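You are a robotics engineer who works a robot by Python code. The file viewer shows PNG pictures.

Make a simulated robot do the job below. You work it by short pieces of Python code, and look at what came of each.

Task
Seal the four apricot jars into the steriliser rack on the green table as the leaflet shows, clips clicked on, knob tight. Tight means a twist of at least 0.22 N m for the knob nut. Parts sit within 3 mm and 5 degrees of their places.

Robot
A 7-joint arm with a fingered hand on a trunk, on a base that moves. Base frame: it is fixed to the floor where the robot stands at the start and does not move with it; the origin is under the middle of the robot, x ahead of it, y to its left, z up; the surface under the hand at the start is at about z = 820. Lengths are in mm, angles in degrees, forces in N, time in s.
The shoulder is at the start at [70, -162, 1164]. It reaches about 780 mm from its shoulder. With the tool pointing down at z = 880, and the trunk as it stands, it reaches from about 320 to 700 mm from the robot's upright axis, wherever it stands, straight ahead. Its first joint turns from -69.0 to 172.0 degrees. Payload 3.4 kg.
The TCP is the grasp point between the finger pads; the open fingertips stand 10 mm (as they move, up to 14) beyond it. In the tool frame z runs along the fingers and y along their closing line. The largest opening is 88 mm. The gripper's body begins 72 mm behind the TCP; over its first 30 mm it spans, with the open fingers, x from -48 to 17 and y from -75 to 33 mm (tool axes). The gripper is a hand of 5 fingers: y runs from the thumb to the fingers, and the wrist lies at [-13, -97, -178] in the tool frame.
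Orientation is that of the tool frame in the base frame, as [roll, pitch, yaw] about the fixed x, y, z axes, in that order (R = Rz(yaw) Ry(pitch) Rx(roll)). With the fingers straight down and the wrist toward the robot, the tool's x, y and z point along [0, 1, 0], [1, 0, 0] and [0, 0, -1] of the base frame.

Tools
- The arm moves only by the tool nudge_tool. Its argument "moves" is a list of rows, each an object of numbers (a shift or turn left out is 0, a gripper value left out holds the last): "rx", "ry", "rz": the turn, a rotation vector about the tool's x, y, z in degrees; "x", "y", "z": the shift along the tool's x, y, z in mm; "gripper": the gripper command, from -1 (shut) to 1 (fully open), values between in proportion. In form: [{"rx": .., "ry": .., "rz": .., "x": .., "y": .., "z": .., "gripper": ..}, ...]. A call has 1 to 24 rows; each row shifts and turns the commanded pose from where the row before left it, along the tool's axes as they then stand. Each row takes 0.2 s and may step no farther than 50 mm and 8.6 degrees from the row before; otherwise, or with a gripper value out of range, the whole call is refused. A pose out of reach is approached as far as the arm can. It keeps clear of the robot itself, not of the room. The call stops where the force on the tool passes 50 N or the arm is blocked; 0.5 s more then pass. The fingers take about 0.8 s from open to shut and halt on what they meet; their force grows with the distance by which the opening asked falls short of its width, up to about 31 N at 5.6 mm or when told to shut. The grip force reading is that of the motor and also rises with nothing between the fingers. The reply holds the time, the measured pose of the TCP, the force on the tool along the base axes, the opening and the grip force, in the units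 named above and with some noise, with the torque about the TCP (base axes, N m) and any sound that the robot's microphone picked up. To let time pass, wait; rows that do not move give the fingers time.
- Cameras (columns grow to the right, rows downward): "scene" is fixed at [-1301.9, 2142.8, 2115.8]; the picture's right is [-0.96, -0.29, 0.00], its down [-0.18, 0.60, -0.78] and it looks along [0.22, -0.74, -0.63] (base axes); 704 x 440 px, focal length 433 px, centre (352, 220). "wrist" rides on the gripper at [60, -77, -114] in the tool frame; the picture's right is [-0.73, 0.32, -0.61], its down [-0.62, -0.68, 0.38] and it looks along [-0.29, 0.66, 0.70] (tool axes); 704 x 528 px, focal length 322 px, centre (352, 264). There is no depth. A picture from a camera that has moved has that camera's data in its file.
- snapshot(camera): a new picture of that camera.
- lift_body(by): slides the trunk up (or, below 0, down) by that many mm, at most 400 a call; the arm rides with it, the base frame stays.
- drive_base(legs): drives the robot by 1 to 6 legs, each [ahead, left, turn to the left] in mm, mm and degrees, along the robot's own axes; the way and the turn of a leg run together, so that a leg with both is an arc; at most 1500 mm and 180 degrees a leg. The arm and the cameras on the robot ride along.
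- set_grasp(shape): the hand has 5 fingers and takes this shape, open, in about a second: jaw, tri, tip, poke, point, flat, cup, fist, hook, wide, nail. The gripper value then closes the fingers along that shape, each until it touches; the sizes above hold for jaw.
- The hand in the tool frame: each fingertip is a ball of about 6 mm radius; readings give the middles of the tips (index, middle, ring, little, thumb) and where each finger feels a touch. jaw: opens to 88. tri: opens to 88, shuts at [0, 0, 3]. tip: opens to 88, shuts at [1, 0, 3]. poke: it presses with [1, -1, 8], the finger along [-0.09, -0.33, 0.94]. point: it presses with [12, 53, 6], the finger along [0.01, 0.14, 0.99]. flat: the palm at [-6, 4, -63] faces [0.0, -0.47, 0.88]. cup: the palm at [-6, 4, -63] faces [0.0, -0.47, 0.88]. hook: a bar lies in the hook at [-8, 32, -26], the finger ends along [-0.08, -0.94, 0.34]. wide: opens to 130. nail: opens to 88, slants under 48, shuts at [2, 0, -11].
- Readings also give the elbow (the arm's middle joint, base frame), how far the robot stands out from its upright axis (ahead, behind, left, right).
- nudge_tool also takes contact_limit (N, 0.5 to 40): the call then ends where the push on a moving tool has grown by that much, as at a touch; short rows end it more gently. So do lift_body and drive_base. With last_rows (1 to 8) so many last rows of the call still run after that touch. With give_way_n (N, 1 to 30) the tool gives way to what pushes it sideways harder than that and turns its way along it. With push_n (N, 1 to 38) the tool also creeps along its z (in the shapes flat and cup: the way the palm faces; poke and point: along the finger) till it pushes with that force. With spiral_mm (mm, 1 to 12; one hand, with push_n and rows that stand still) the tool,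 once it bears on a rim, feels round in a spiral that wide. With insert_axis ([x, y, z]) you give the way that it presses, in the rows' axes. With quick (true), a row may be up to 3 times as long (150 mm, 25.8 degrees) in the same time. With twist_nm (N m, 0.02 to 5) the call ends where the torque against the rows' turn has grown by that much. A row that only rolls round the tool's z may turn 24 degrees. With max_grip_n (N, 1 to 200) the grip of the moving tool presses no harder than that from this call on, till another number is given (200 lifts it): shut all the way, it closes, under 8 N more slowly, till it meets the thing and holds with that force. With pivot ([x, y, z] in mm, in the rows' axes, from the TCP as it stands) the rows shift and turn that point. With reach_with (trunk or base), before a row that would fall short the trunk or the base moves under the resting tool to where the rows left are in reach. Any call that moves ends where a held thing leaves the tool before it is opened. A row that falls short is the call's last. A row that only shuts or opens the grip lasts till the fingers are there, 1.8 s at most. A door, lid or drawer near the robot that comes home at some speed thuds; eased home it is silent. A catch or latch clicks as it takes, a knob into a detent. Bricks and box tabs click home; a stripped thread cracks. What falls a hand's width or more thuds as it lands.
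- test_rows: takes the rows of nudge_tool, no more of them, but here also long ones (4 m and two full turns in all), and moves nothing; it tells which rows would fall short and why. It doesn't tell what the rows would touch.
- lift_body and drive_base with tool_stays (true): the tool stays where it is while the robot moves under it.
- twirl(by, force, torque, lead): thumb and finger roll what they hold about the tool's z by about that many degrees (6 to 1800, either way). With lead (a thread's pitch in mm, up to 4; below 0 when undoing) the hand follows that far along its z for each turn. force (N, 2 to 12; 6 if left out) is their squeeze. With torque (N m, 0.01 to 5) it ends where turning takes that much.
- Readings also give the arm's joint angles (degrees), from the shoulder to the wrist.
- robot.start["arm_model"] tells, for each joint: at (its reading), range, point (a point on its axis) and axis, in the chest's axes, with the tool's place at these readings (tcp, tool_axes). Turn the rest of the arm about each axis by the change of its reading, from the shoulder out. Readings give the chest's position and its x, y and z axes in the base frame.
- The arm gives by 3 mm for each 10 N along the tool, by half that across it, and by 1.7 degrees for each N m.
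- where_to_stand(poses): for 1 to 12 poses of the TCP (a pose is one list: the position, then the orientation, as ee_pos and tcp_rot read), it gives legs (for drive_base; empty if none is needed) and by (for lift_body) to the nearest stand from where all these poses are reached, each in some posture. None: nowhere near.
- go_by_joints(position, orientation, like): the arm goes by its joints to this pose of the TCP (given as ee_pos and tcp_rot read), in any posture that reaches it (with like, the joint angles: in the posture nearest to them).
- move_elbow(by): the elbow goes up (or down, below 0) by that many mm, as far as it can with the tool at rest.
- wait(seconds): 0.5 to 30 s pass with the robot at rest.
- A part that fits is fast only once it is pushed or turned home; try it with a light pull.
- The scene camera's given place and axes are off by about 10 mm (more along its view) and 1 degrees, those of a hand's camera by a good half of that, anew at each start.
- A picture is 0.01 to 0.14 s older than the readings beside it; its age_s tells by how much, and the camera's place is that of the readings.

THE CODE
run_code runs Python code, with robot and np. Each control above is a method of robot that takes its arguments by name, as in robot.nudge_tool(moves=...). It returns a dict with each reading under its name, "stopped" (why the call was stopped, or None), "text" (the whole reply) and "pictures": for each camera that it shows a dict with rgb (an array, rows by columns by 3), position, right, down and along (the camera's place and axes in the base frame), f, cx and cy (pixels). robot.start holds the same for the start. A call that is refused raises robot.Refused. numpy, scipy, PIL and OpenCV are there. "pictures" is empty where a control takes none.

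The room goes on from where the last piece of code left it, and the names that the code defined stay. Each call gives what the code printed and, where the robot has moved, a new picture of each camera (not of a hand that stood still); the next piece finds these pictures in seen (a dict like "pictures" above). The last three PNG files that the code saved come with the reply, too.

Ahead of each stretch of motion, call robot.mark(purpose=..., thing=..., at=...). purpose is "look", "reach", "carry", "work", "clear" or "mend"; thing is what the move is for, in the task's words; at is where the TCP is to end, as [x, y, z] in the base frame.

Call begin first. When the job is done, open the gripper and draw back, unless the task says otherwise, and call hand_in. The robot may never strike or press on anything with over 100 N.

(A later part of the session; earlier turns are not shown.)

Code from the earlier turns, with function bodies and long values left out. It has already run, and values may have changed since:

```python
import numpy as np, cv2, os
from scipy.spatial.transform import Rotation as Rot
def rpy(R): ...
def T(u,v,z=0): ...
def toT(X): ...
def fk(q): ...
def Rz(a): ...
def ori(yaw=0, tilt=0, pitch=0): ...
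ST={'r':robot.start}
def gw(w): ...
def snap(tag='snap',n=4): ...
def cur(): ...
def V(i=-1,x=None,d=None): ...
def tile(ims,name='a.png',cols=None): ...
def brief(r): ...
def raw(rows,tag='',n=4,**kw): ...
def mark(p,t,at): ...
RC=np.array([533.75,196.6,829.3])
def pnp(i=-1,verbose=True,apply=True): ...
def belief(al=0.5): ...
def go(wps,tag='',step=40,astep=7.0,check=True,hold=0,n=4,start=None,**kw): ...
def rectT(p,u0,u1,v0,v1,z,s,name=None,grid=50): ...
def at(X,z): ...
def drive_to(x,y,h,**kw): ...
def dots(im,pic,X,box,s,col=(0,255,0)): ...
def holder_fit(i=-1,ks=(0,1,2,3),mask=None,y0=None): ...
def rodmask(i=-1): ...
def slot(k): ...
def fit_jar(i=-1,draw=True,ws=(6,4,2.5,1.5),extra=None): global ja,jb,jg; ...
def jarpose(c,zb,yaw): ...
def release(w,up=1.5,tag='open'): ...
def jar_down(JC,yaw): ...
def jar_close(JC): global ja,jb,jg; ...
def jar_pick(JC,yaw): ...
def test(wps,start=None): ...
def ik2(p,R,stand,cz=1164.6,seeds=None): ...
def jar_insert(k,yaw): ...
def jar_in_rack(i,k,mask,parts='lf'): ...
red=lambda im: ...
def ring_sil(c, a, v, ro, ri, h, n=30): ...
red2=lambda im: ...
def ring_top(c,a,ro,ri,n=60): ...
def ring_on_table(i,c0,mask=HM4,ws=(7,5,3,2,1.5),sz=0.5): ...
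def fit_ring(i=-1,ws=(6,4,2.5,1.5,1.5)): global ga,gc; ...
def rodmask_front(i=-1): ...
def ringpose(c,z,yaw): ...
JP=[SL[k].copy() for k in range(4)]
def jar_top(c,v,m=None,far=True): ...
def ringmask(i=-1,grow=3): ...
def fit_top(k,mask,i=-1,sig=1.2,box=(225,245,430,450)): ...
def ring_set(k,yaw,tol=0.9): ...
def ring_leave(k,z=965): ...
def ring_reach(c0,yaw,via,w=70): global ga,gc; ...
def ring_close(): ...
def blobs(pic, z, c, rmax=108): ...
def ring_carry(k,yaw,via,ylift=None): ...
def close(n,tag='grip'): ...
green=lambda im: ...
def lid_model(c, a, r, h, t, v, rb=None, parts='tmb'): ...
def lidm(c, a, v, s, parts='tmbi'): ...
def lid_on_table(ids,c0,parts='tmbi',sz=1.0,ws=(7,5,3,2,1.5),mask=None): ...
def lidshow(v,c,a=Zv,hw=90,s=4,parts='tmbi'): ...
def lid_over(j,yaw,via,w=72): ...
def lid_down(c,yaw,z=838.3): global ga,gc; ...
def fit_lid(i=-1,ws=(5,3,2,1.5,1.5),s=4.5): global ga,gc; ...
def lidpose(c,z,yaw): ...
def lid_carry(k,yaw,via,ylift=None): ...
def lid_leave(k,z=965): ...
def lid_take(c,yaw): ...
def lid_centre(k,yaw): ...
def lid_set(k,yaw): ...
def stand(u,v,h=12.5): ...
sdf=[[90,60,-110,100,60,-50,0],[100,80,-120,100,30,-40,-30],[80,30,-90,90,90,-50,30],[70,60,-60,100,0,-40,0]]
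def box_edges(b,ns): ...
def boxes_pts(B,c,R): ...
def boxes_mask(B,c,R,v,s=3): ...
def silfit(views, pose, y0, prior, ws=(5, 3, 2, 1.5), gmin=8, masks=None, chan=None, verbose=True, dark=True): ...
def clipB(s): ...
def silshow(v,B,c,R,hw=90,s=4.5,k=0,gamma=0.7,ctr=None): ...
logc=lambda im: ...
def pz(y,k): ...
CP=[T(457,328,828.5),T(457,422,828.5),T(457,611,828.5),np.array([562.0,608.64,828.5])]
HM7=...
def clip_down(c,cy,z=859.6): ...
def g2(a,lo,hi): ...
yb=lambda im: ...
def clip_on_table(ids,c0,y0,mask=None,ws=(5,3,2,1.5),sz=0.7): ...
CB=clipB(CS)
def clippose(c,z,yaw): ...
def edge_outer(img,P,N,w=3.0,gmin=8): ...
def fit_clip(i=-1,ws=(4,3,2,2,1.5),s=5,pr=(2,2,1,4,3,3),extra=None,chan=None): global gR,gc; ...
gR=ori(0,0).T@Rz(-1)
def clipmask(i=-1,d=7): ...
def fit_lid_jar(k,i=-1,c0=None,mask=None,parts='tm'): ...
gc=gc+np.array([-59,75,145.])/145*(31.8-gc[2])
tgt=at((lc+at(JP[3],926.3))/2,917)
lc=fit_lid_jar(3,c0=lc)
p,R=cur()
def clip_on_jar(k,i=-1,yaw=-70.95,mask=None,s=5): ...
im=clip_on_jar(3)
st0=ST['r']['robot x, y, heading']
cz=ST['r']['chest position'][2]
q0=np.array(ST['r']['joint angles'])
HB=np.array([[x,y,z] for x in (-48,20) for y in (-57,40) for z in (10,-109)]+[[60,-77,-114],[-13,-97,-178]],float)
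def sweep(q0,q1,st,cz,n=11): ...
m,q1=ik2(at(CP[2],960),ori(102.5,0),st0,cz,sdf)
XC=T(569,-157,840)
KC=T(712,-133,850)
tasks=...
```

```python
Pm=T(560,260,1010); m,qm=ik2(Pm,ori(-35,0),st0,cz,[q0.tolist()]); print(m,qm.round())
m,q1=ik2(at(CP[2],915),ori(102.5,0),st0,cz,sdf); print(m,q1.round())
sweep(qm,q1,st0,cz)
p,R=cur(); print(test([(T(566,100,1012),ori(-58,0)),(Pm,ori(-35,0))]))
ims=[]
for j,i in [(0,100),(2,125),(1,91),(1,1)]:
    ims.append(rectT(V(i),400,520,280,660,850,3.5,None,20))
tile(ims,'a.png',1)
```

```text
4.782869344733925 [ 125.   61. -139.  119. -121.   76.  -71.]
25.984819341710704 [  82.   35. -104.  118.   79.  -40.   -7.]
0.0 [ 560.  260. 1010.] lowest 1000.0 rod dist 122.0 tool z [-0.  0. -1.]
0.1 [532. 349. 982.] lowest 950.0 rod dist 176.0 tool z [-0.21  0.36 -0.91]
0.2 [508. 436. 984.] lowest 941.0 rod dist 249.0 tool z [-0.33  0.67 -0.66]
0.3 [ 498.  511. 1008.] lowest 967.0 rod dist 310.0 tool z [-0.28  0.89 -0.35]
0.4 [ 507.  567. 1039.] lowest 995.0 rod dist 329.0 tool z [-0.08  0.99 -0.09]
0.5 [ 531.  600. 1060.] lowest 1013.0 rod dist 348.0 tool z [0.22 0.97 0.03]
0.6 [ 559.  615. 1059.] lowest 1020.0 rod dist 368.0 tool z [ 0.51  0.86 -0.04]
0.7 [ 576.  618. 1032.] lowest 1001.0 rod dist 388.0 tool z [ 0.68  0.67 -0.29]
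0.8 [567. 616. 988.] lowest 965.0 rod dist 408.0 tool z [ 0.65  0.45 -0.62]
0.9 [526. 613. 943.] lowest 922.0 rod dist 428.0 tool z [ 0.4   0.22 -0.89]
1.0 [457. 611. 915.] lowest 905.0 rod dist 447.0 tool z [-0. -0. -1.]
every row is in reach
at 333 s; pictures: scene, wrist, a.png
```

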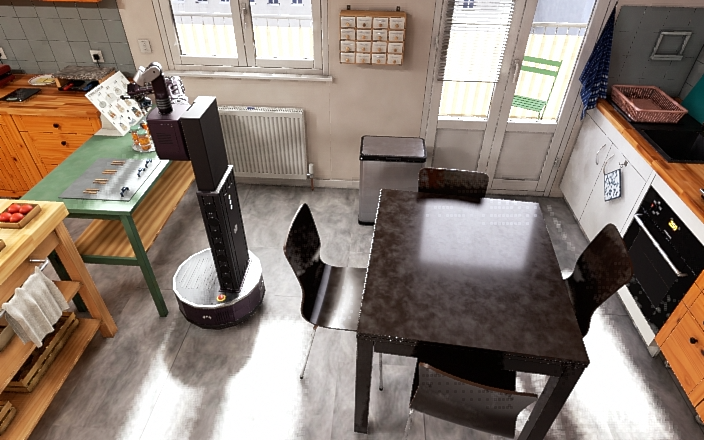

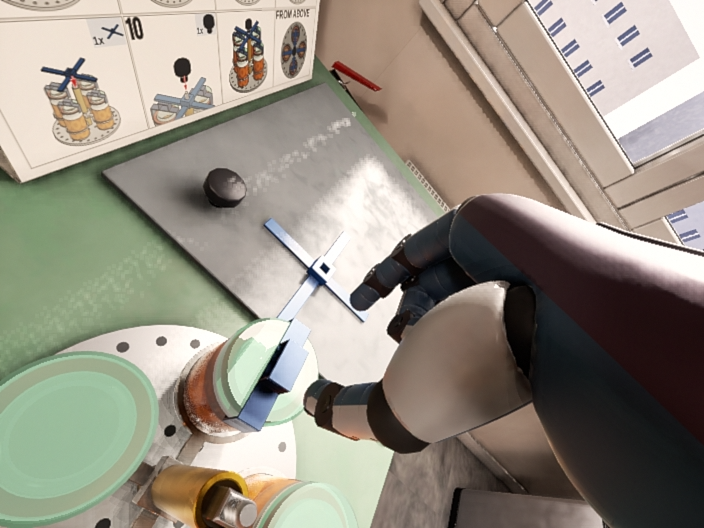

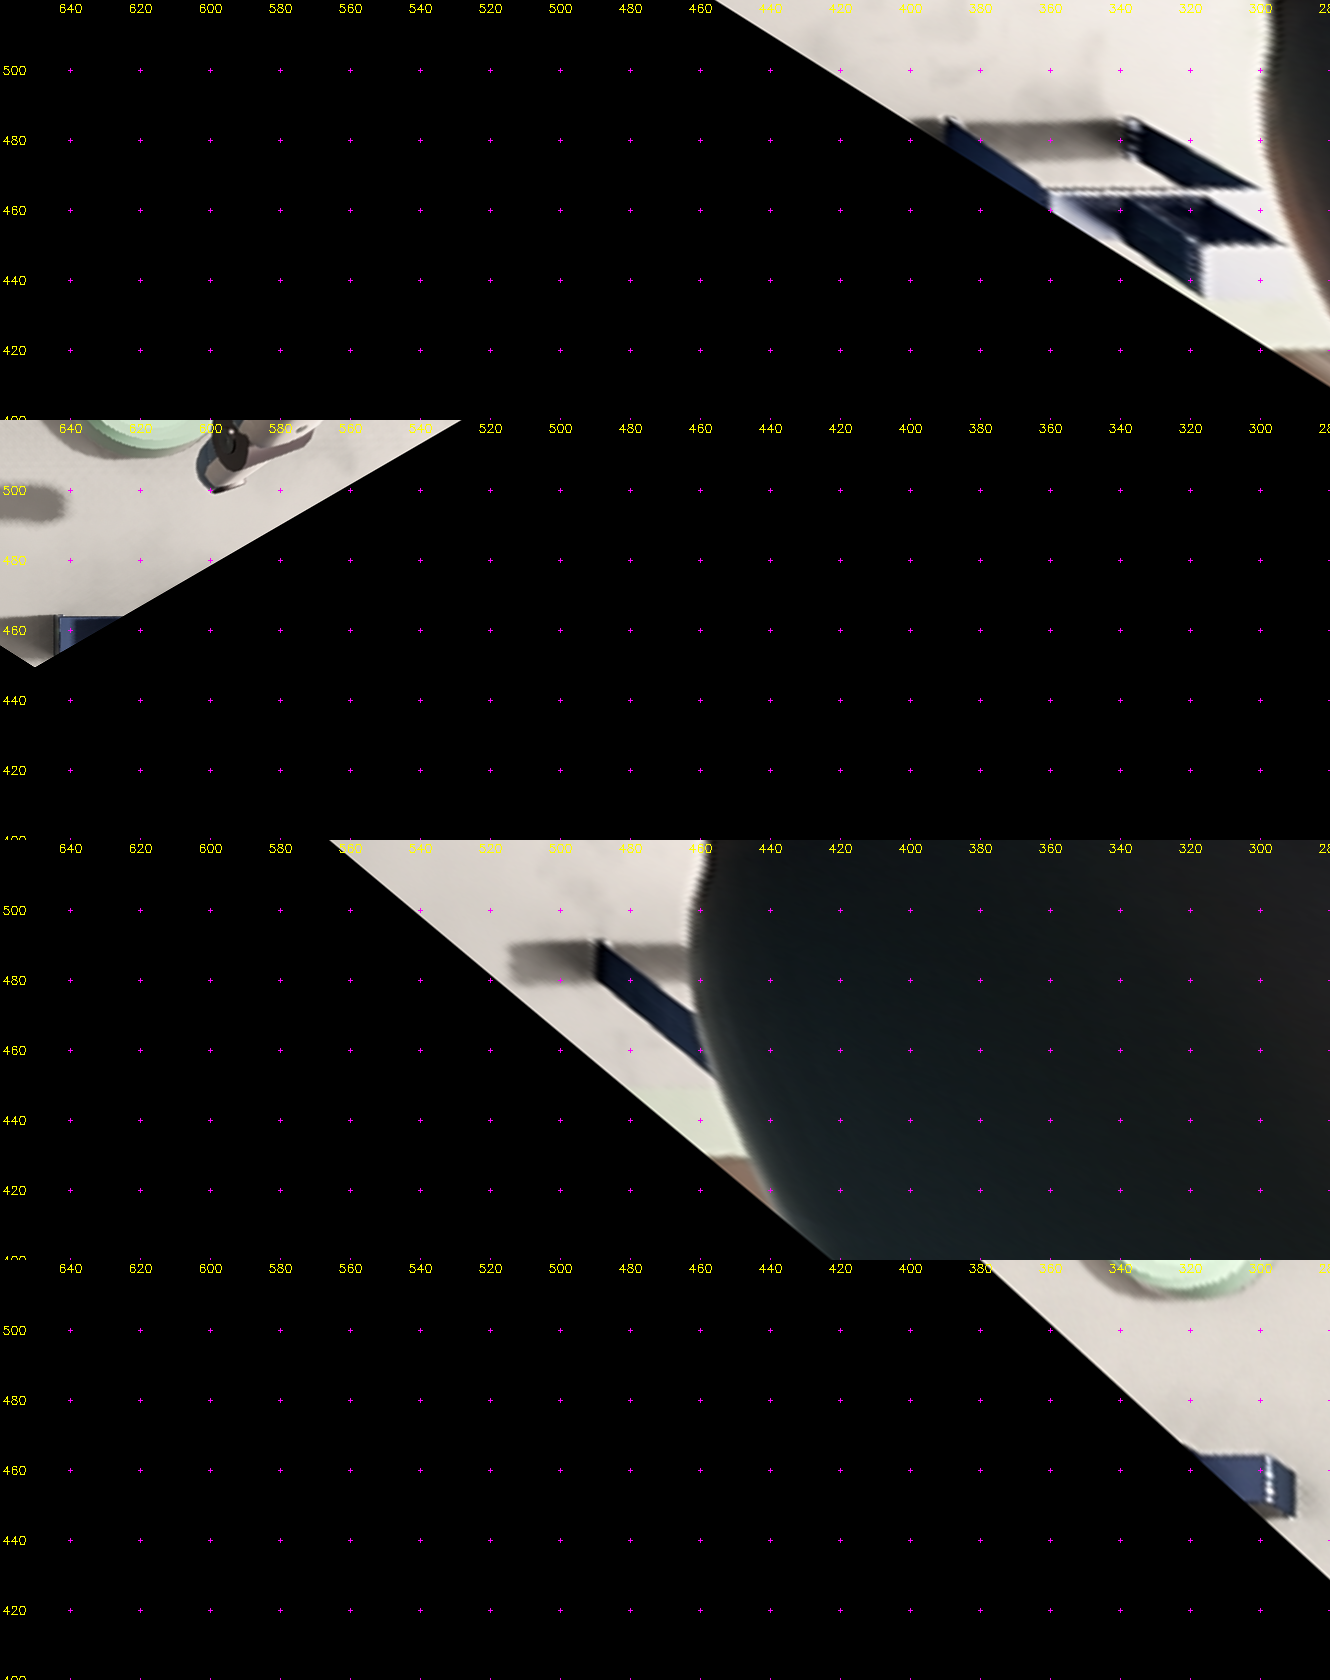

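```python
CP[0]=T(457.5,329,828.5); CP[1]=T(457.5,423,828.5); CP[2]=T(457.5,611.5,828.5)
mark('reach','clip',at(CP[2],859.8))
go([(T(574,100,1012),ori(-52,0),gw(40)),(T(580,300,1010),ori(-8,0))],'off rack',step=46)
qn=np.array(ST['r']['joint angles']); m,q1=ik2(at(CP[2],900),ori(102.5,0),st0,cz,sdf); sweep(qn,q1,st0,cz,6)
r=robot.go_by_joints(position=[float(x) for x in at(CP[2],900)],orientation=[float(x) for x in rpy(ori(102.5,0))],like=[float(x) for x in q1]); ST['r']=r; ST['tgt']=None; snap('over clip'); brief(r); print(r['tcp_rot'],r['elbow'],r['chest position'])
```

```text
t 335.9 stop None | pos [ 500.54  416.14 1010.52] T [ 578.74  297.94 1010.52] F [-0.2, -1.1, 0.3] M [-0.02, -0.01, -0.02] w 37.6 gf 0.1 q [104, 69, -110, 119, -126, 71, -101]
   log 151 off rack err [-0.78 -2.29  0.52] [ 0.13  0.16 -0.07]
0.0 [ 579.  297. 1012.] lowest 1002.0 rod dist 166.0 tool z [-0. -0. -1.]
0.2 [ 521.  474. 1006.] lowest 952.0 rod dist 277.0 tool z [-0.43  0.68 -0.59]
0.4 [ 519.  583. 1074.] lowest 1017.0 rod dist 325.0 tool z [-0.2   0.97  0.13]
0.6 [ 574.  616. 1081.] lowest 1022.0 rod dist 365.0 tool z [0.5  0.85 0.17]
0.8 [577. 616. 987.] lowest 962.0 rod dist 406.0 tool z [ 0.69  0.48 -0.54]
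1.0 [458. 612. 900.] lowest 890.0 rod dist 448.0 tool z [-0. -0. -1.]
t 340.7 stop None | pos [314.16 696.25 899.95] T [457.41 611.75 899.95] F [1.1, 0.6, -0.2] M [0.0, -0.01, -0.02] w 37.6 gf 0.0 q [80, 35, -105, 117, 77, -39, -8]
[179.9, -0.1, -167.4] [353.7, 353.6, 1152.1] [-39.3, 588.0, 1208.1]
at 341 s; pictures: scene, wrist
```

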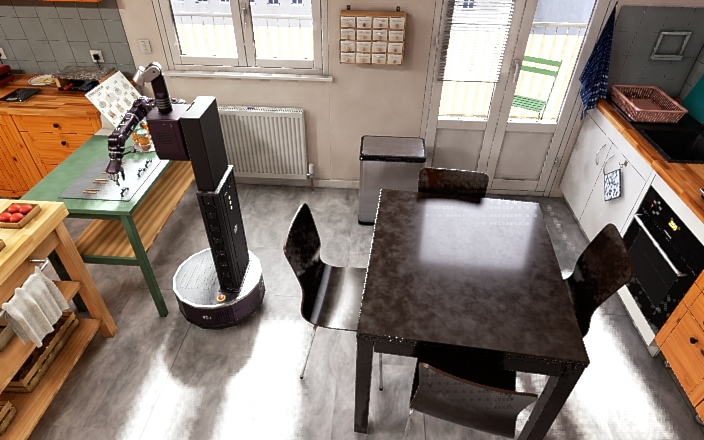

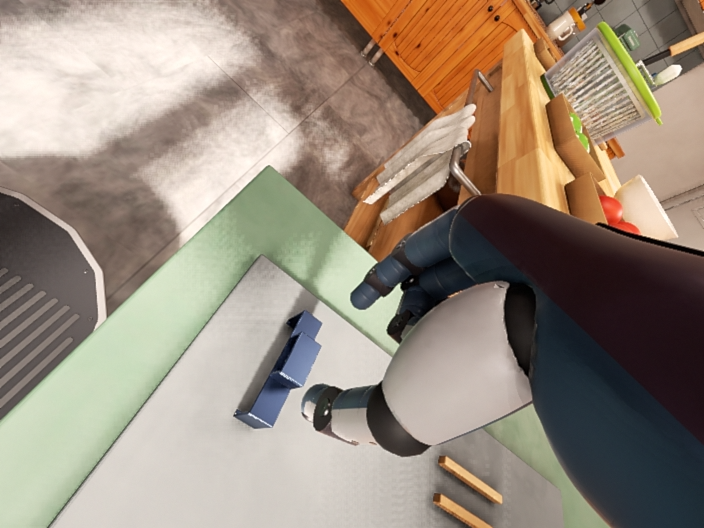

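```python
def clip_on_table(ids,c0,y0,mask=None,ws=(5,3,2,2,1.5),sz=0.5):
    y=silfit([V(i) for i in ids],lambda y,k:(CB,y[:3],Rz(y[3])),[*c0[:2],828.5,y0],[3,3,sz,4],masks=[HM7 if mask is None else mask]*len(ids),chan=yb,gmin=3,ws=ws); return y[:3],y[3]
c,cy=clip_on_table([-1],CP[2],102.5); print(toT(c),cy); im0=silshow(V(),CB,c,Rz(cy),s=5)
assert ST['fitq'][0]>70 and np.linalg.norm((c-CP[2])[:2])<3
def clip_down(c,cy,z=860.3):
    Rg=ori(cy,0); pg=at(c,z)-0.2*Rg[:,0]+0.3*Rg[:,1]
    go([(pg+[0,0,11],Rg),(pg,Rg,None,3.7)],'at clip',step=15,contact_limit=2,hold=1)
    c,cy=clip_on_table([-1],c,cy); p,R=cur(); print('clip in tool',R.T@(c-p),'yaw',cy,'tool',rpy(R),ST['r']['fingertips']); return c,cy
c,cy=clip_down(c,cy)
tile([im0,silshow(V(),CB,c,Rz(cy),s=5)],'a.png')
```

```text
fit [314.17, 696.04, 827.92, 102.51] sd [0.06, 0.07, 0.17, 0.09] n 143 med 0.22
[457.37 611.54 827.92] 102.50877178835427
t 342.8 stop None | pos [314.05 695.45 859.88] T [457.13 610.99 859.88] F [0.4, 0.4, -0.4] M [0.02, 0.01, -0.01] w 37.6 gf 0.1 q [74, 34, -107, 112, 74, -36, -10]
    touch : [[3.3, 28.1, 10.8], None, None, None, None]
   log 153 at clip err [-0.25 -0.92 -0.42] [0.05 0.1  0.01]
fit [314.14, 695.3, 827.92, 102.56] sd [0.07, 0.08, 0.18, 0.1] n 81 med 0.21
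clip in tool [-0.11 -0.2  31.95] yaw 102.55895561132772 tool [ 179.93   -0.09 -167.48] [[-0.3, 26.6, 4.0], [-7.6, -3.2, -39.4], [-21.1, -6.3, -46.3], [-31.0, -6.7, -51.7], [0.3, -27.5, 2.3]]
at 343 s; pictures: scene, wrist, a.png
```

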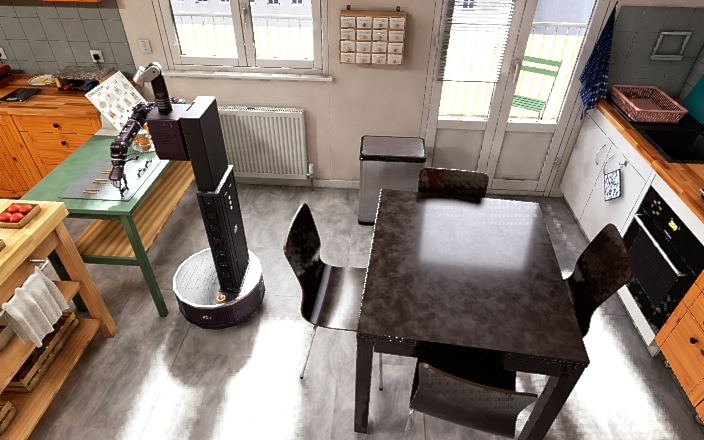

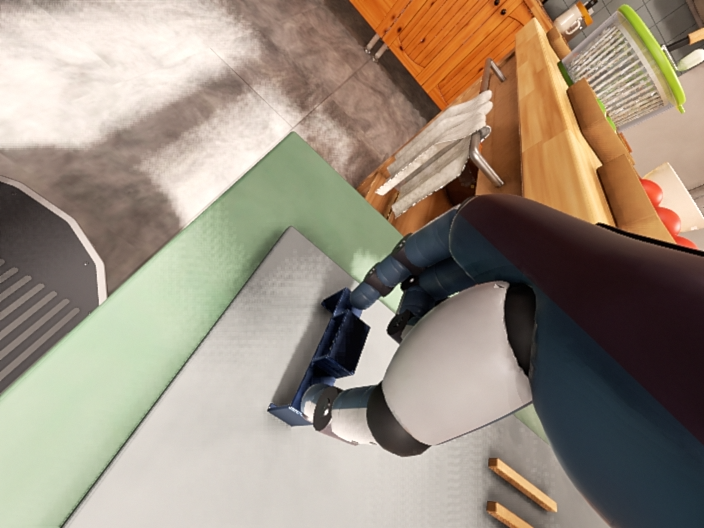

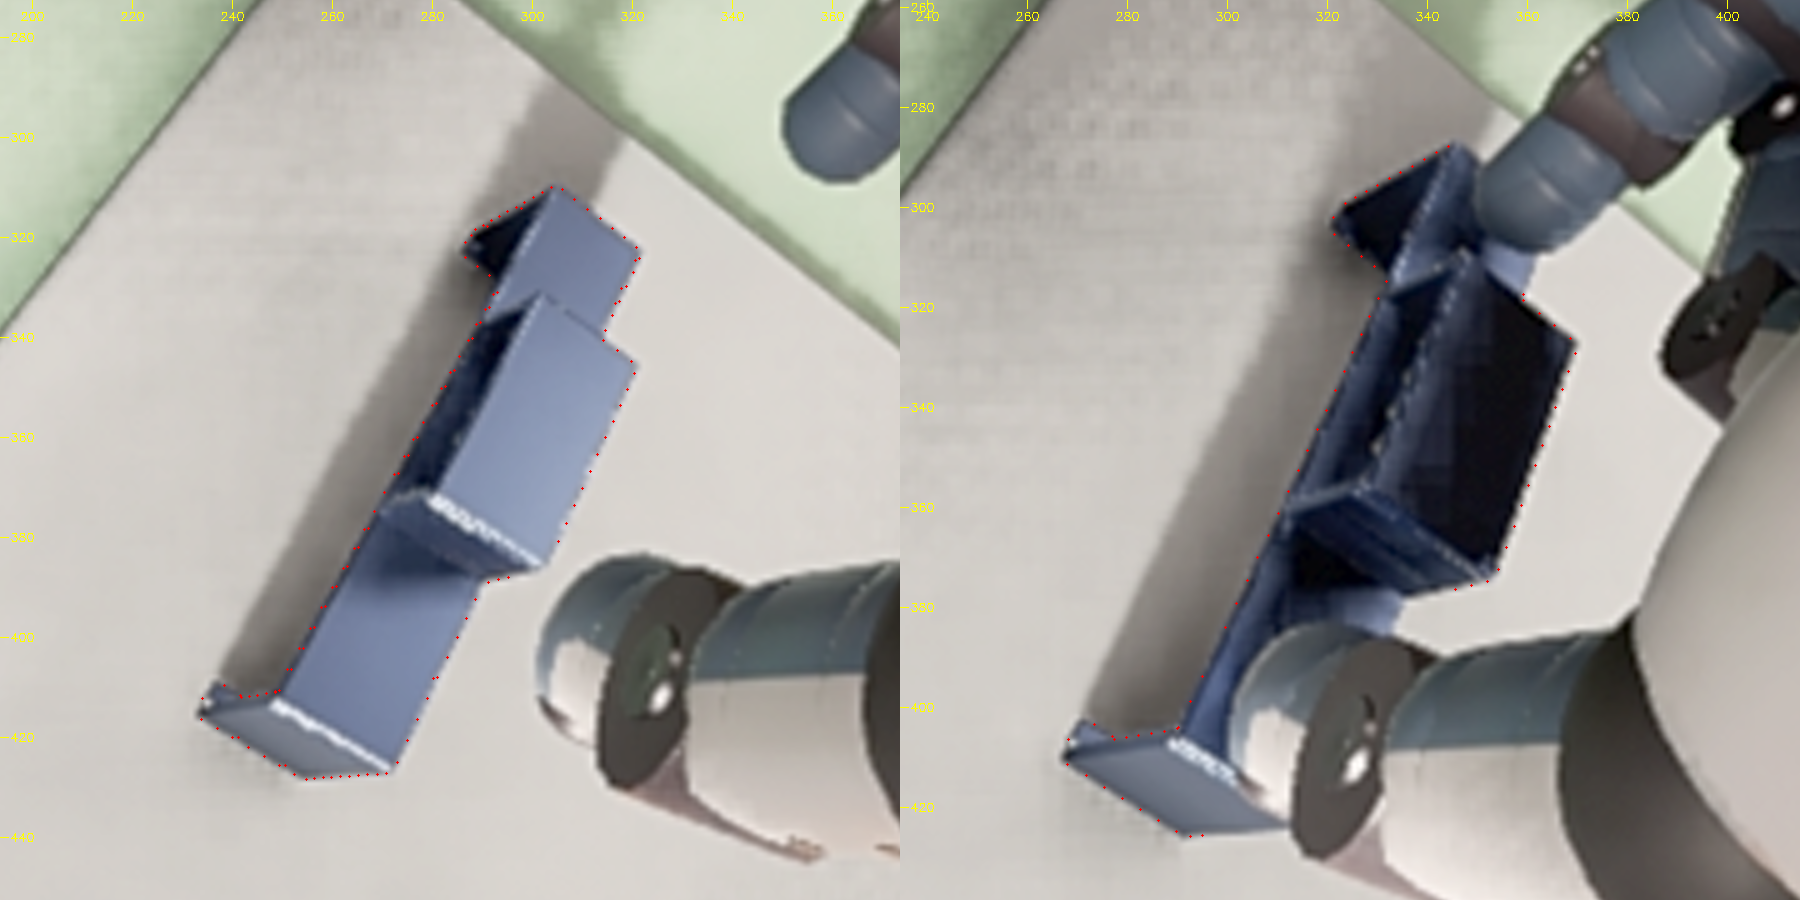

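```python
def clip_pinch(c,cy):
    global gc,gR
    p,R=cur(); gc=R.T@(c-p); gR=R.T@Rz(cy)
    r=raw([{'gripper':-1.0},{'x':0.0},{'x':0.0}],'grip clip',max_grip_n=5); ST['tgt']=None; print(r['fingertips'])
    if r['grasp_force']<3.3:
        r=raw([{'x':0.0}]*3,'grip settle'); print(r['fingertips'])
    return fit_clip(pr=(2,2,0.3,4,3,5),ws=(5,4,3,2,1.5))
im=clip_pinch(c,cy); tile([im],'a.png')
```

```text
t 344.6 stop None | pos [313.76 695.42 860.03] T [456.84 611.03 860.03] F [1.3, 0.3, 0.0] M [0.02, -0.01, 0.0] w 16.5 gf 5.0 q [74, 34, -107, 112, 74, -36, -10]
    mean force : [-0.13, 0.2, 0.37]
    touch : [[0.1, 11.1, 5.7], None, None, None, [0.7, -13.5, 2.6]]
   log 154 grip clip
[[-0.1, 12.9, 4.9], [-7.2, -2.5, -45.0], [-21.4, -6.4, -50.0], [-30.9, -6.4, -56.6], [-0.7, -18.5, 3.3]]
fit [0.16, -2.1, 4.51, -0.75, 0.02, 0.39] sd [0.09, 0.08, 0.15, 0.26, 0.21, 0.12] n 78 med 0.18
clip tool [-0.23 -2.14 31.51] | world [314.39 693.42 828.52] yaw 102.9 up [-0.72 -0.16 57.3 ]
at 345 s; pictures: scene, wrist, a.png
```

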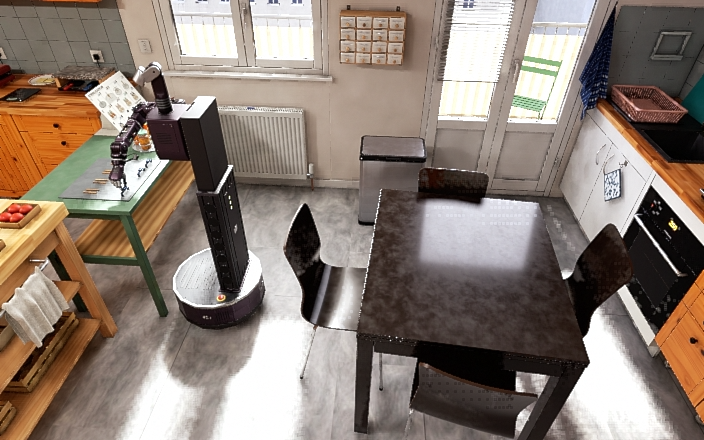

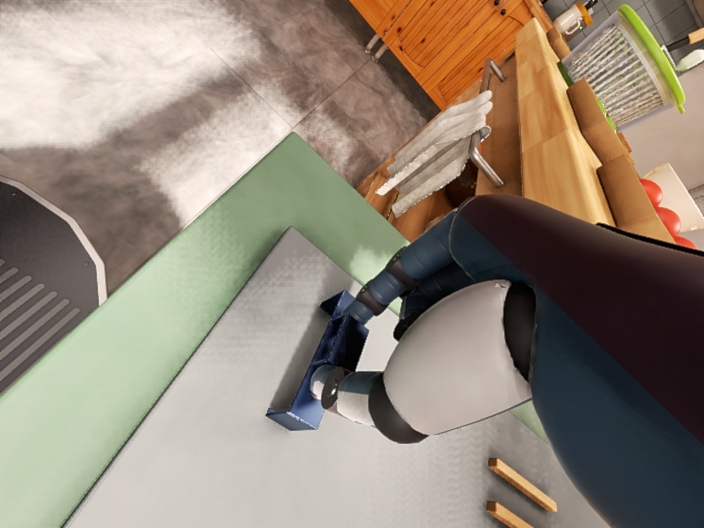

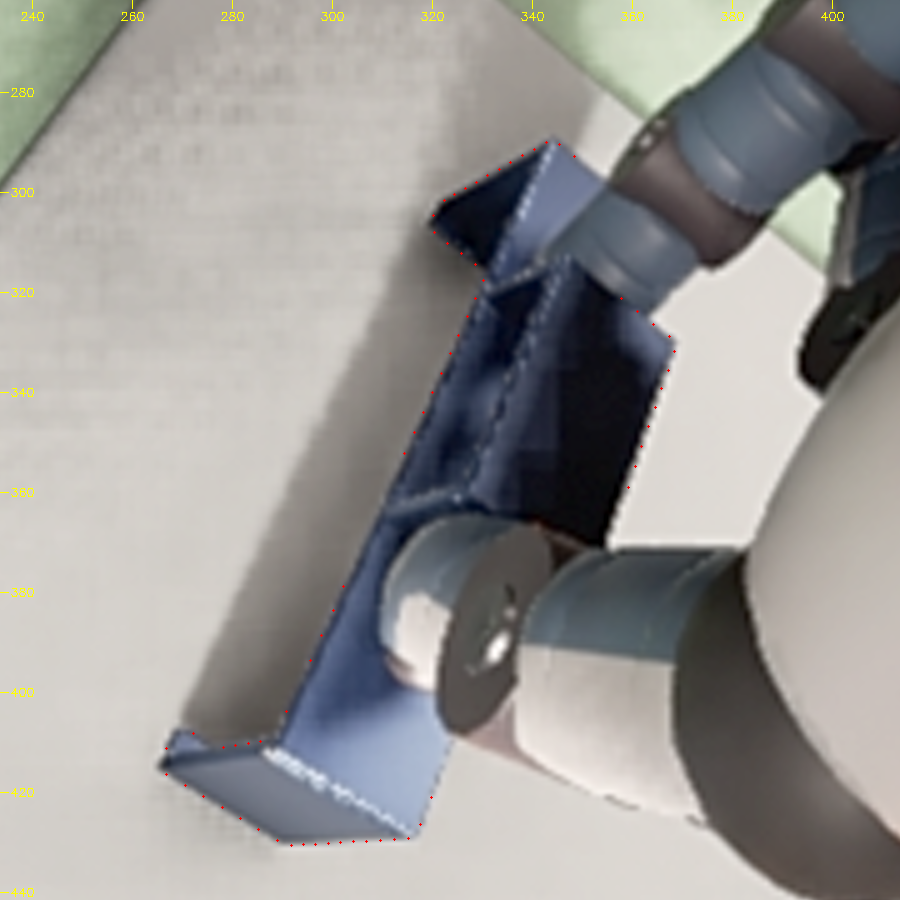

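```python
mark('carry','clip',clippose(JP[0],918,109.05)[0])
p,R=cur()
go([(p+[0,0,14],R,None,7),(p+[0,0,50],R),(T(560,600,1005),ori(106,0))],'lift clip',step=44)
B=stand(82,195,15.0)
r=drive_to(*B); print(r['elbow'],r['chest position'],r['stands out'])
im=fit_clip(pr=(2,2,0.3,4,3,5)); tile([im],'a.png')
```

```text
t 346.7 stop None | pos [ 416.88  708.34 1005.24] T [ 560.32  601.32 1005.24] F [-0.3, -0.7, 1.3] M [0.01, 0.01, -0.01] w 14.9 gf 4.9 q [88, 32, -92, 95, 109, -56, -37]
    touch : [[-0.2, 9.7, 4.0], None, None, None, [0.0, -14.1, 2.7]]
   log 155 lift clip err [0.02 1.36 0.24] [ 0.07 -0.04  0.1 ]
t 349.4 stop None | pos [ 488.93  350.15 1004.7 ] T [ 553.12  236.02 1004.7 ] F [-0.1, 0.6, 0.3] M [-0.01, 0.01, 0.0] w 14.9 gf 5.6 q [88, 32, -92, 95, 109, -56, -37]
    touch : [[-0.3, 10.2, 4.1], None, None, None, [0.7, -14.4, 2.2]]
   base [34.7, 213.6, 15.3] [ 80.11 201.03   0.  ] log 156
[451.9, 12.1, 1192.6] [39.9, 210.9, 1208.1] [542.0, 261.0, 261.0, 362.0]
fit [-0.04, -2.13, 4.55, 0.65, 0.58, -0.61] sd [0.09, 0.07, 0.14, 0.27, 0.18, 0.1] n 85 med 0.15
clip tool [-0.13 -2.44 31.55] | world [489.88 347.88 973.15] yaw 108.3 up [-0.49  0.56 57.3 ]
at 349 s; pictures: scene, wrist, a.png
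```

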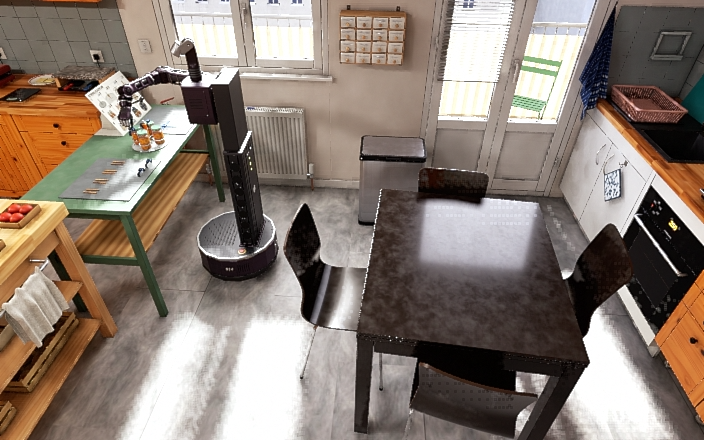

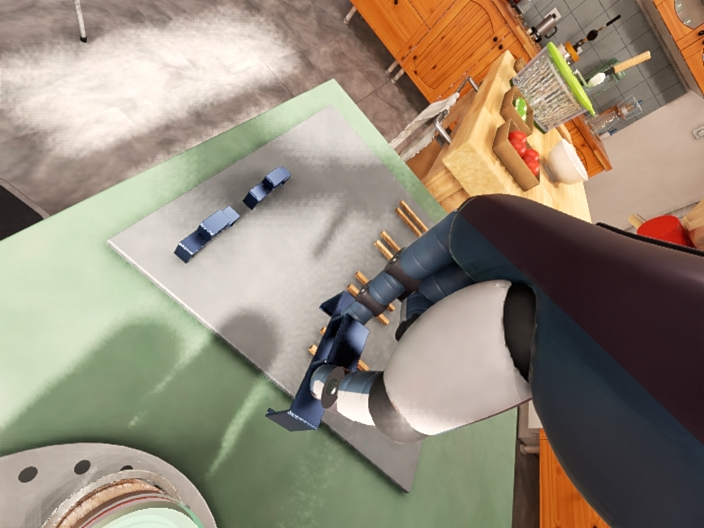

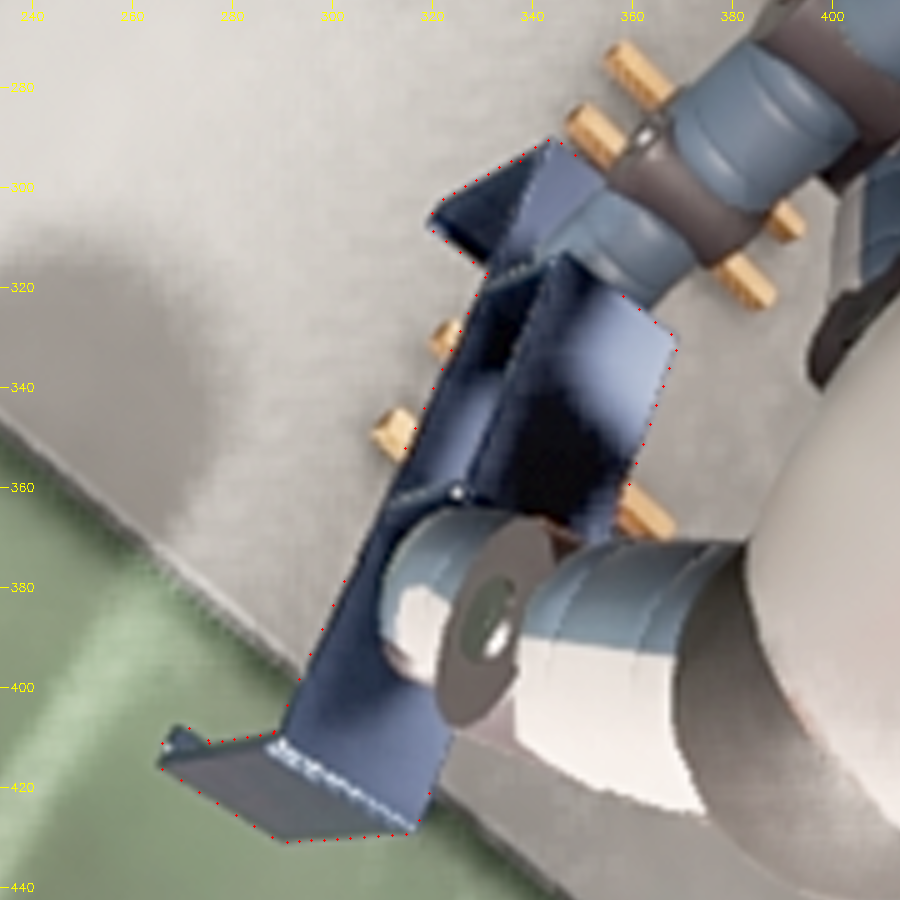

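```python
YC=109.05
def clip_hover(k,via):
    global lc,tgt
    mark('carry','clip',clippose(JP[k],918,YC)[0])
    go(via+[(*clippose(JP[k],958,YC),None,30),(*clippose(JP[k],943,YC),None,8)],'clip over jar',step=44)
    pnp(); im=fit_clip(pr=(2,2,0.2,4,3,3)); lc=fit_lid_jar(k); tgt=at((lc+at(JP[k],926.3))/2,918); p,R=cur()
    print('offset in clip axes',Rz(YC).T@(p+R@gc-tgt)); return [im,lidshow(V(),lc,s=5,parts='tm')]
ims=clip_hover(0,[(T(615,140,1003),ori(109,0))]); tile(ims,'a.png')
```

```text
t 351.2 stop None | pos [591.58 218.55 973.29] T [624.86  85.32 973.29] F [0.8, -1.1, -1.4] M [-0.01, -0.03, 0.0] w 14.9 gf 5.0 q [80, 41, -85, 72, 118, -71, -70]
    touch : [[-1.0, 9.5, 4.1], None, None, None, [1.2, -14.0, 2.7]]
   log 157 clip over jar err [ 0.71  0.14 -1.28] [ 0.01 -0.1  -0.18]
pnp n 7 d [-0.19 -0.14  0.3   0.01  0.03 -0.11] med 0.07 max 0.15
fit [-0.08, -1.96, 4.57, -0.68, 0.27, 0.06] sd [0.08, 0.07, 0.13, 0.27, 0.19, 0.1] n 82 med 0.17
clip tool [-0.49 -2.4  31.57] | world [592.44 216.61 942.  ] yaw 108.8 up [-0.8   0.03 57.29]
fit [591.21, 216.7, 926.18] sd [0.07, 0.13, 0.27] n 35 med 0.2
lid [591.21 216.7  926.18] [-0.37  0.25 -0.12]
offset in clip axes [-0.31 -1.   24.  ]
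at 351 s; pictures: scene, wrist, a.png
```

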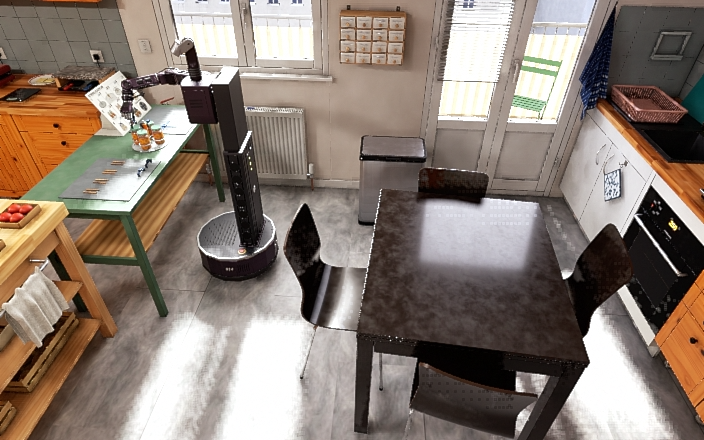

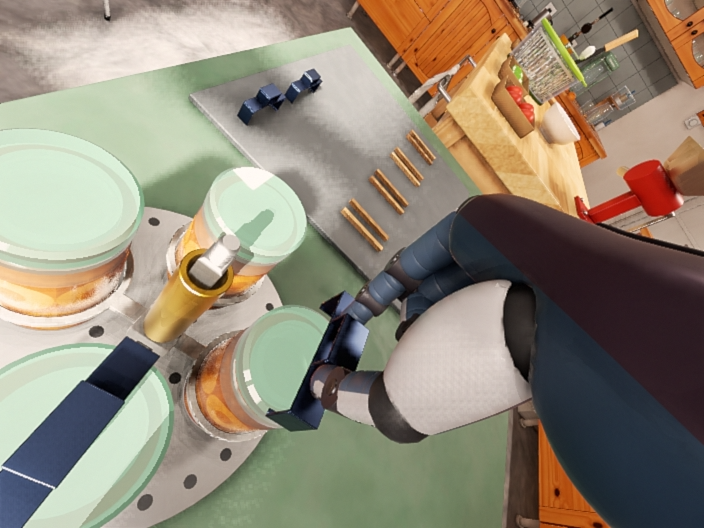

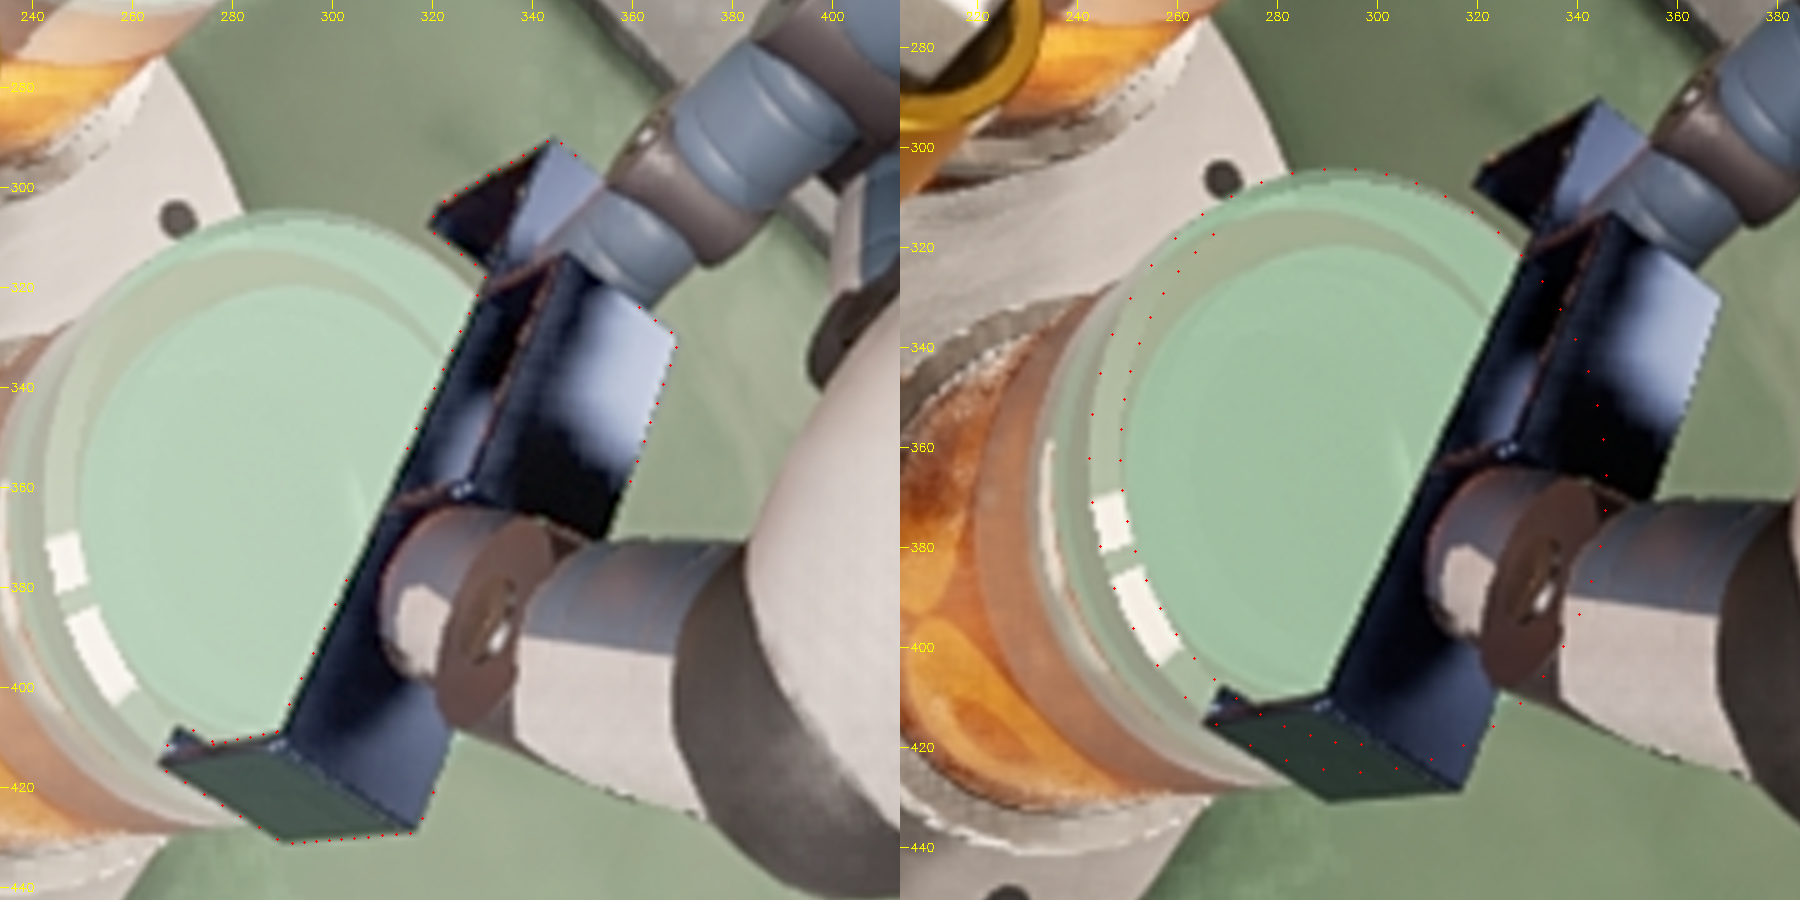

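```python
def clip_lower():
    r=go([clippose(tgt,938.5,YC),(*clippose(tgt,917,YC),None,2.4)],'clip down',step=2.0,contact_limit=3,hold=1,start=belief(0.3))
    pnp(); im=fit_clip(pr=(2,2,0.3,4,3,3)); p,R=cur(); o=Rz(YC).T@(p+R@gc-tgt); print('offset in clip axes',o); return o,im
def clip_press(lim=13):
    p,R=cur(); mark('work','clip',p-[0,0,1.5]); d=R.T@np.array([0,0,-1.0])
    r=raw([dict(x=float(d[0]),y=float(d[1]),z=float(d[2]))]*8+[{'x':0.0}]*2,'press',contact_limit=lim); ST['tgt']=None
    pnp(); im=fit_clip(pr=(2,2,0.7,4,3,3)); p,R=cur(); print('offset in clip axes',Rz(YC).T@(p+R@gc-tgt)); return r,im
o,im=clip_lower(); ims=[im]
if o[2]<2.5 and abs(o[1])<1.8:
    r,im=clip_press(); ims.append(im)
tile(ims,'a.png')
```

```text
t 354.3 stop stopped in row 12: the force on the tool changed by as much as was asked; the commanded pose now lies on the row's line, as far along as the tool got | pos [590.84 217.49 950.16] T [623.91  84.46 950.16] F [0.2, 0.5, 1.2] M [0.03, -0.01, 0.03] w 14.9 gf 5.1 q [77, 40, -84, 70, 118, -70, -72]
    touch : [[0.0, 10.0, 5.3], None, None, None, [0.3, -14.6, 2.4]]
    stopped in row 12 : the force on the tool changed by as much as was asked; the commanded pose now lies on the row's line, as far along as the tool got
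   log 158 clip down err [ 0.07 -0.85  1.55] [-0.13 -0.32  0.25]
pnp n 4 d [-0.07  0.1   0.76  0.   -0.01 -0.01] med 0.06 max 0.1
fit [0.05, -1.91, 4.52, 0.59, 0.01, -1.26] sd [0.1, 0.09, 0.17, 0.37, 0.24, 0.12] n 74 med 0.14
clip tool [-0.08 -2.36 31.52] | world [591.19 215.65 919.37] yaw 108.0 up [ 0.22  0.33 57.3 ]
offset in clip axes [-0.81  0.5   1.37]
t 356.4 stop None | pos [590.85 218.45 949.1 ] T [624.12  85.39 949.1 ] F [1.0, 0.7, 13.7] M [0.05, 0.05, -0.02] w 15.7 gf 4.8 q [77, 40, -84, 70, 118, -70, -73]
    mean force : [1.36, 0.1, 12.64]
    touch : [[1.1, 12.6, 7.7], None, None, None, [1.7, -15.9, 4.7]]
    heard : snap
   log 159 press
pnp n 3 d [ 0.24 -0.08  0.17  0.    0.01 -0.05] med 0.02 max 0.02
fit [-0.08, -2.02, 4.37, -0.16, 0.72, -0.14] sd [0.12, 0.11, 0.23, 0.34, 0.26, 0.12] n 70 med 0.13
clip tool [-0.27 -2.81 31.35] | world [591.88 216.25 917.87] yaw 107.8 up [-0.22  0.62 57.3 ]
offset in clip axes [-0.47 -0.36 -0.13]
at 356 s; pictures: scene, wrist, a.png
```

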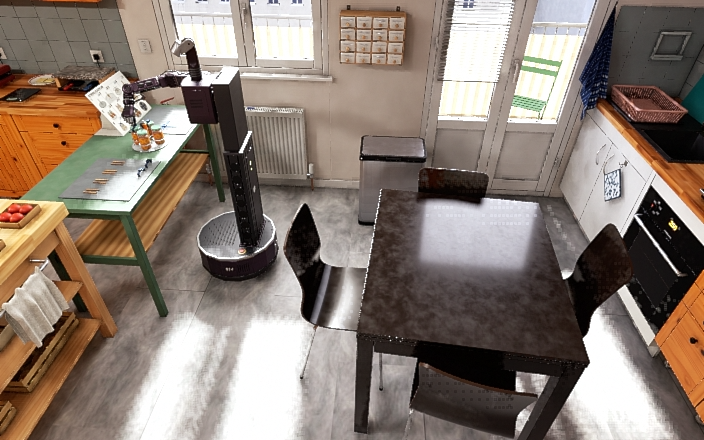

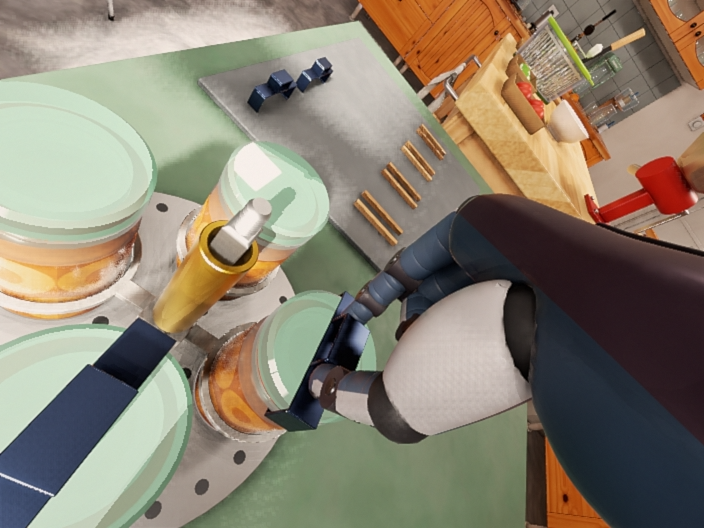

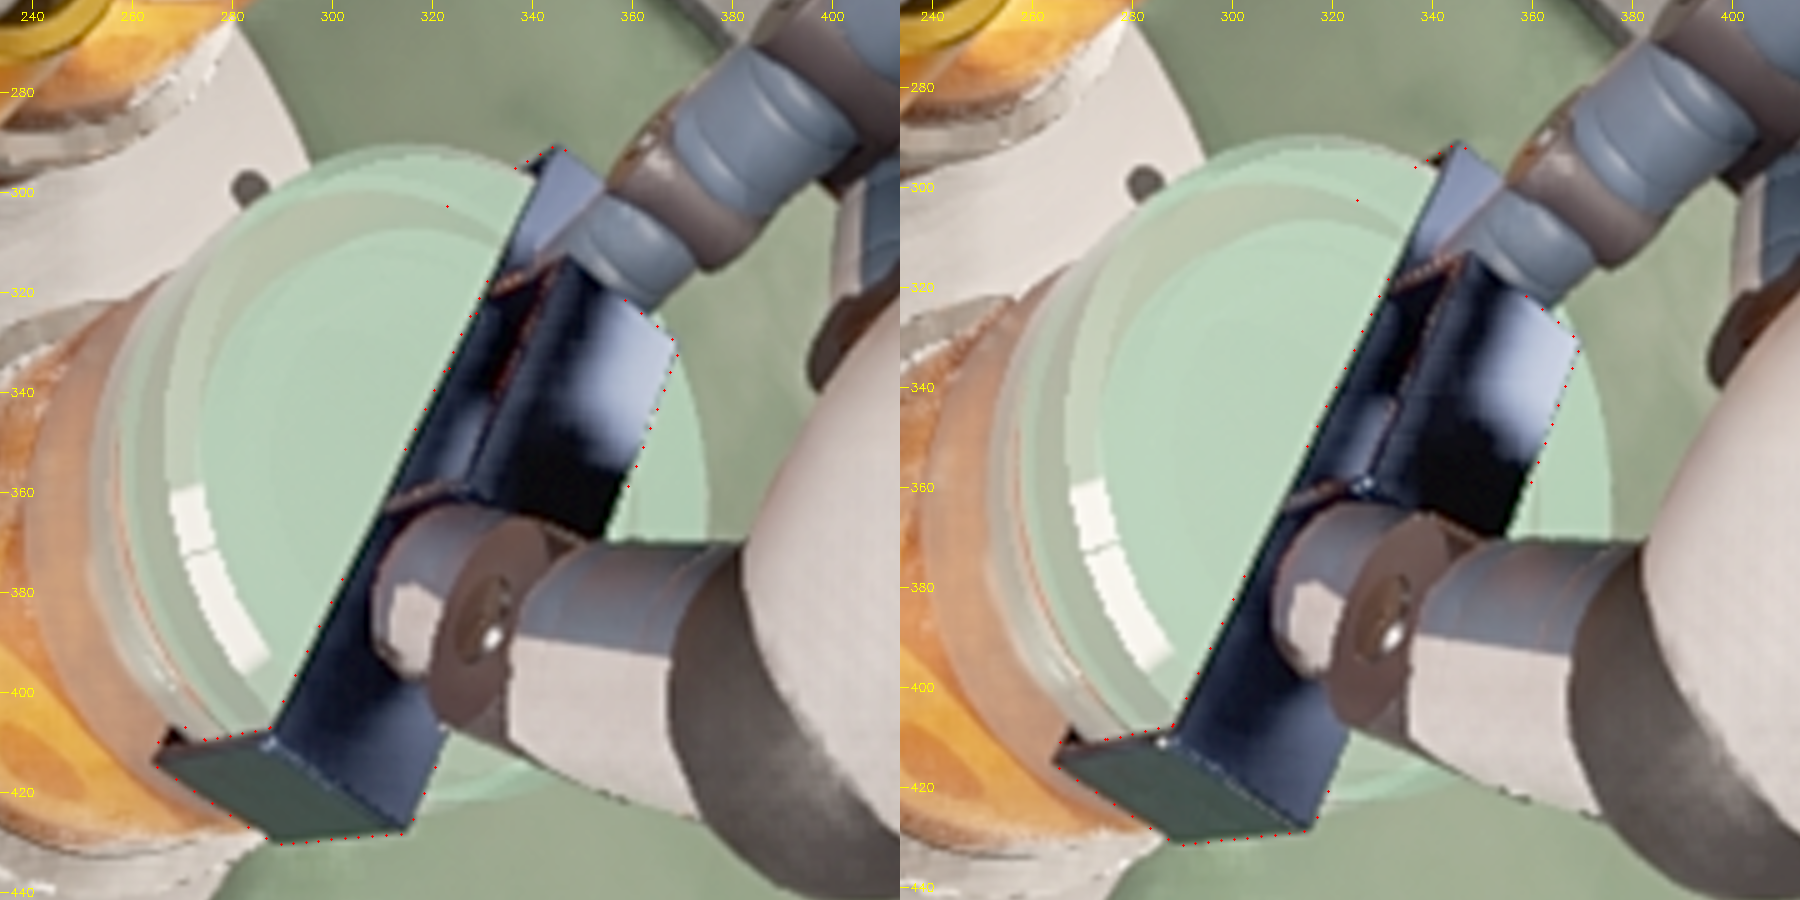

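```python
def clip_pull(up):
    p,R=cur(); d=R.T@np.array([0,0,up/4])
    r=raw([dict(x=float(d[0]),y=float(d[1]),z=float(d[2]))]*4+[{'x':0.0}]*3,'pull'); ST['tgt']=None
    pnp(); im=fit_clip(pr=(2,2,0.7,4,3,3)); p,R=cur(); o=Rz(YC).T@(p+R@gc-tgt); print('offset in clip axes',o); return r,o,im
r,o,im=clip_pull(8.8); tile([im],'a.png')
```

```text
t 357.9 stop None | pos [591.28 218.22 949.68] T [624.49  85.07 949.68] F [-0.1, 0.0, -2.7] M [-0.01, 0.03, -0.01] w 15.7 gf 4.8 q [77, 40, -84, 70, 118, -70, -72]
    mean force : [0.14, 0.54, -2.0]
    touch : [[0.6, 10.0, 3.9], None, None, None, [1.5, -14.5, 3.3]]
   log 160 pull
pnp n 4 d [-0.29 -0.52  0.62 -0.    0.03 -0.09] med 0.04 max 0.05
fit [0.32, -2.14, 4.68, 0.46, -0.74, 0.74] sd [0.1, 0.1, 0.2, 0.39, 0.25, 0.12] n 74 med 0.15
clip tool [ 0.33 -2.58 31.67] | world [591.09 215.42 918.6 ] yaw 108.6 up [ 0.53  0.41 57.3 ]
offset in clip axes [-0.99  0.67  0.6 ]
at 358 s; pictures: scene, wrist, a.png
```

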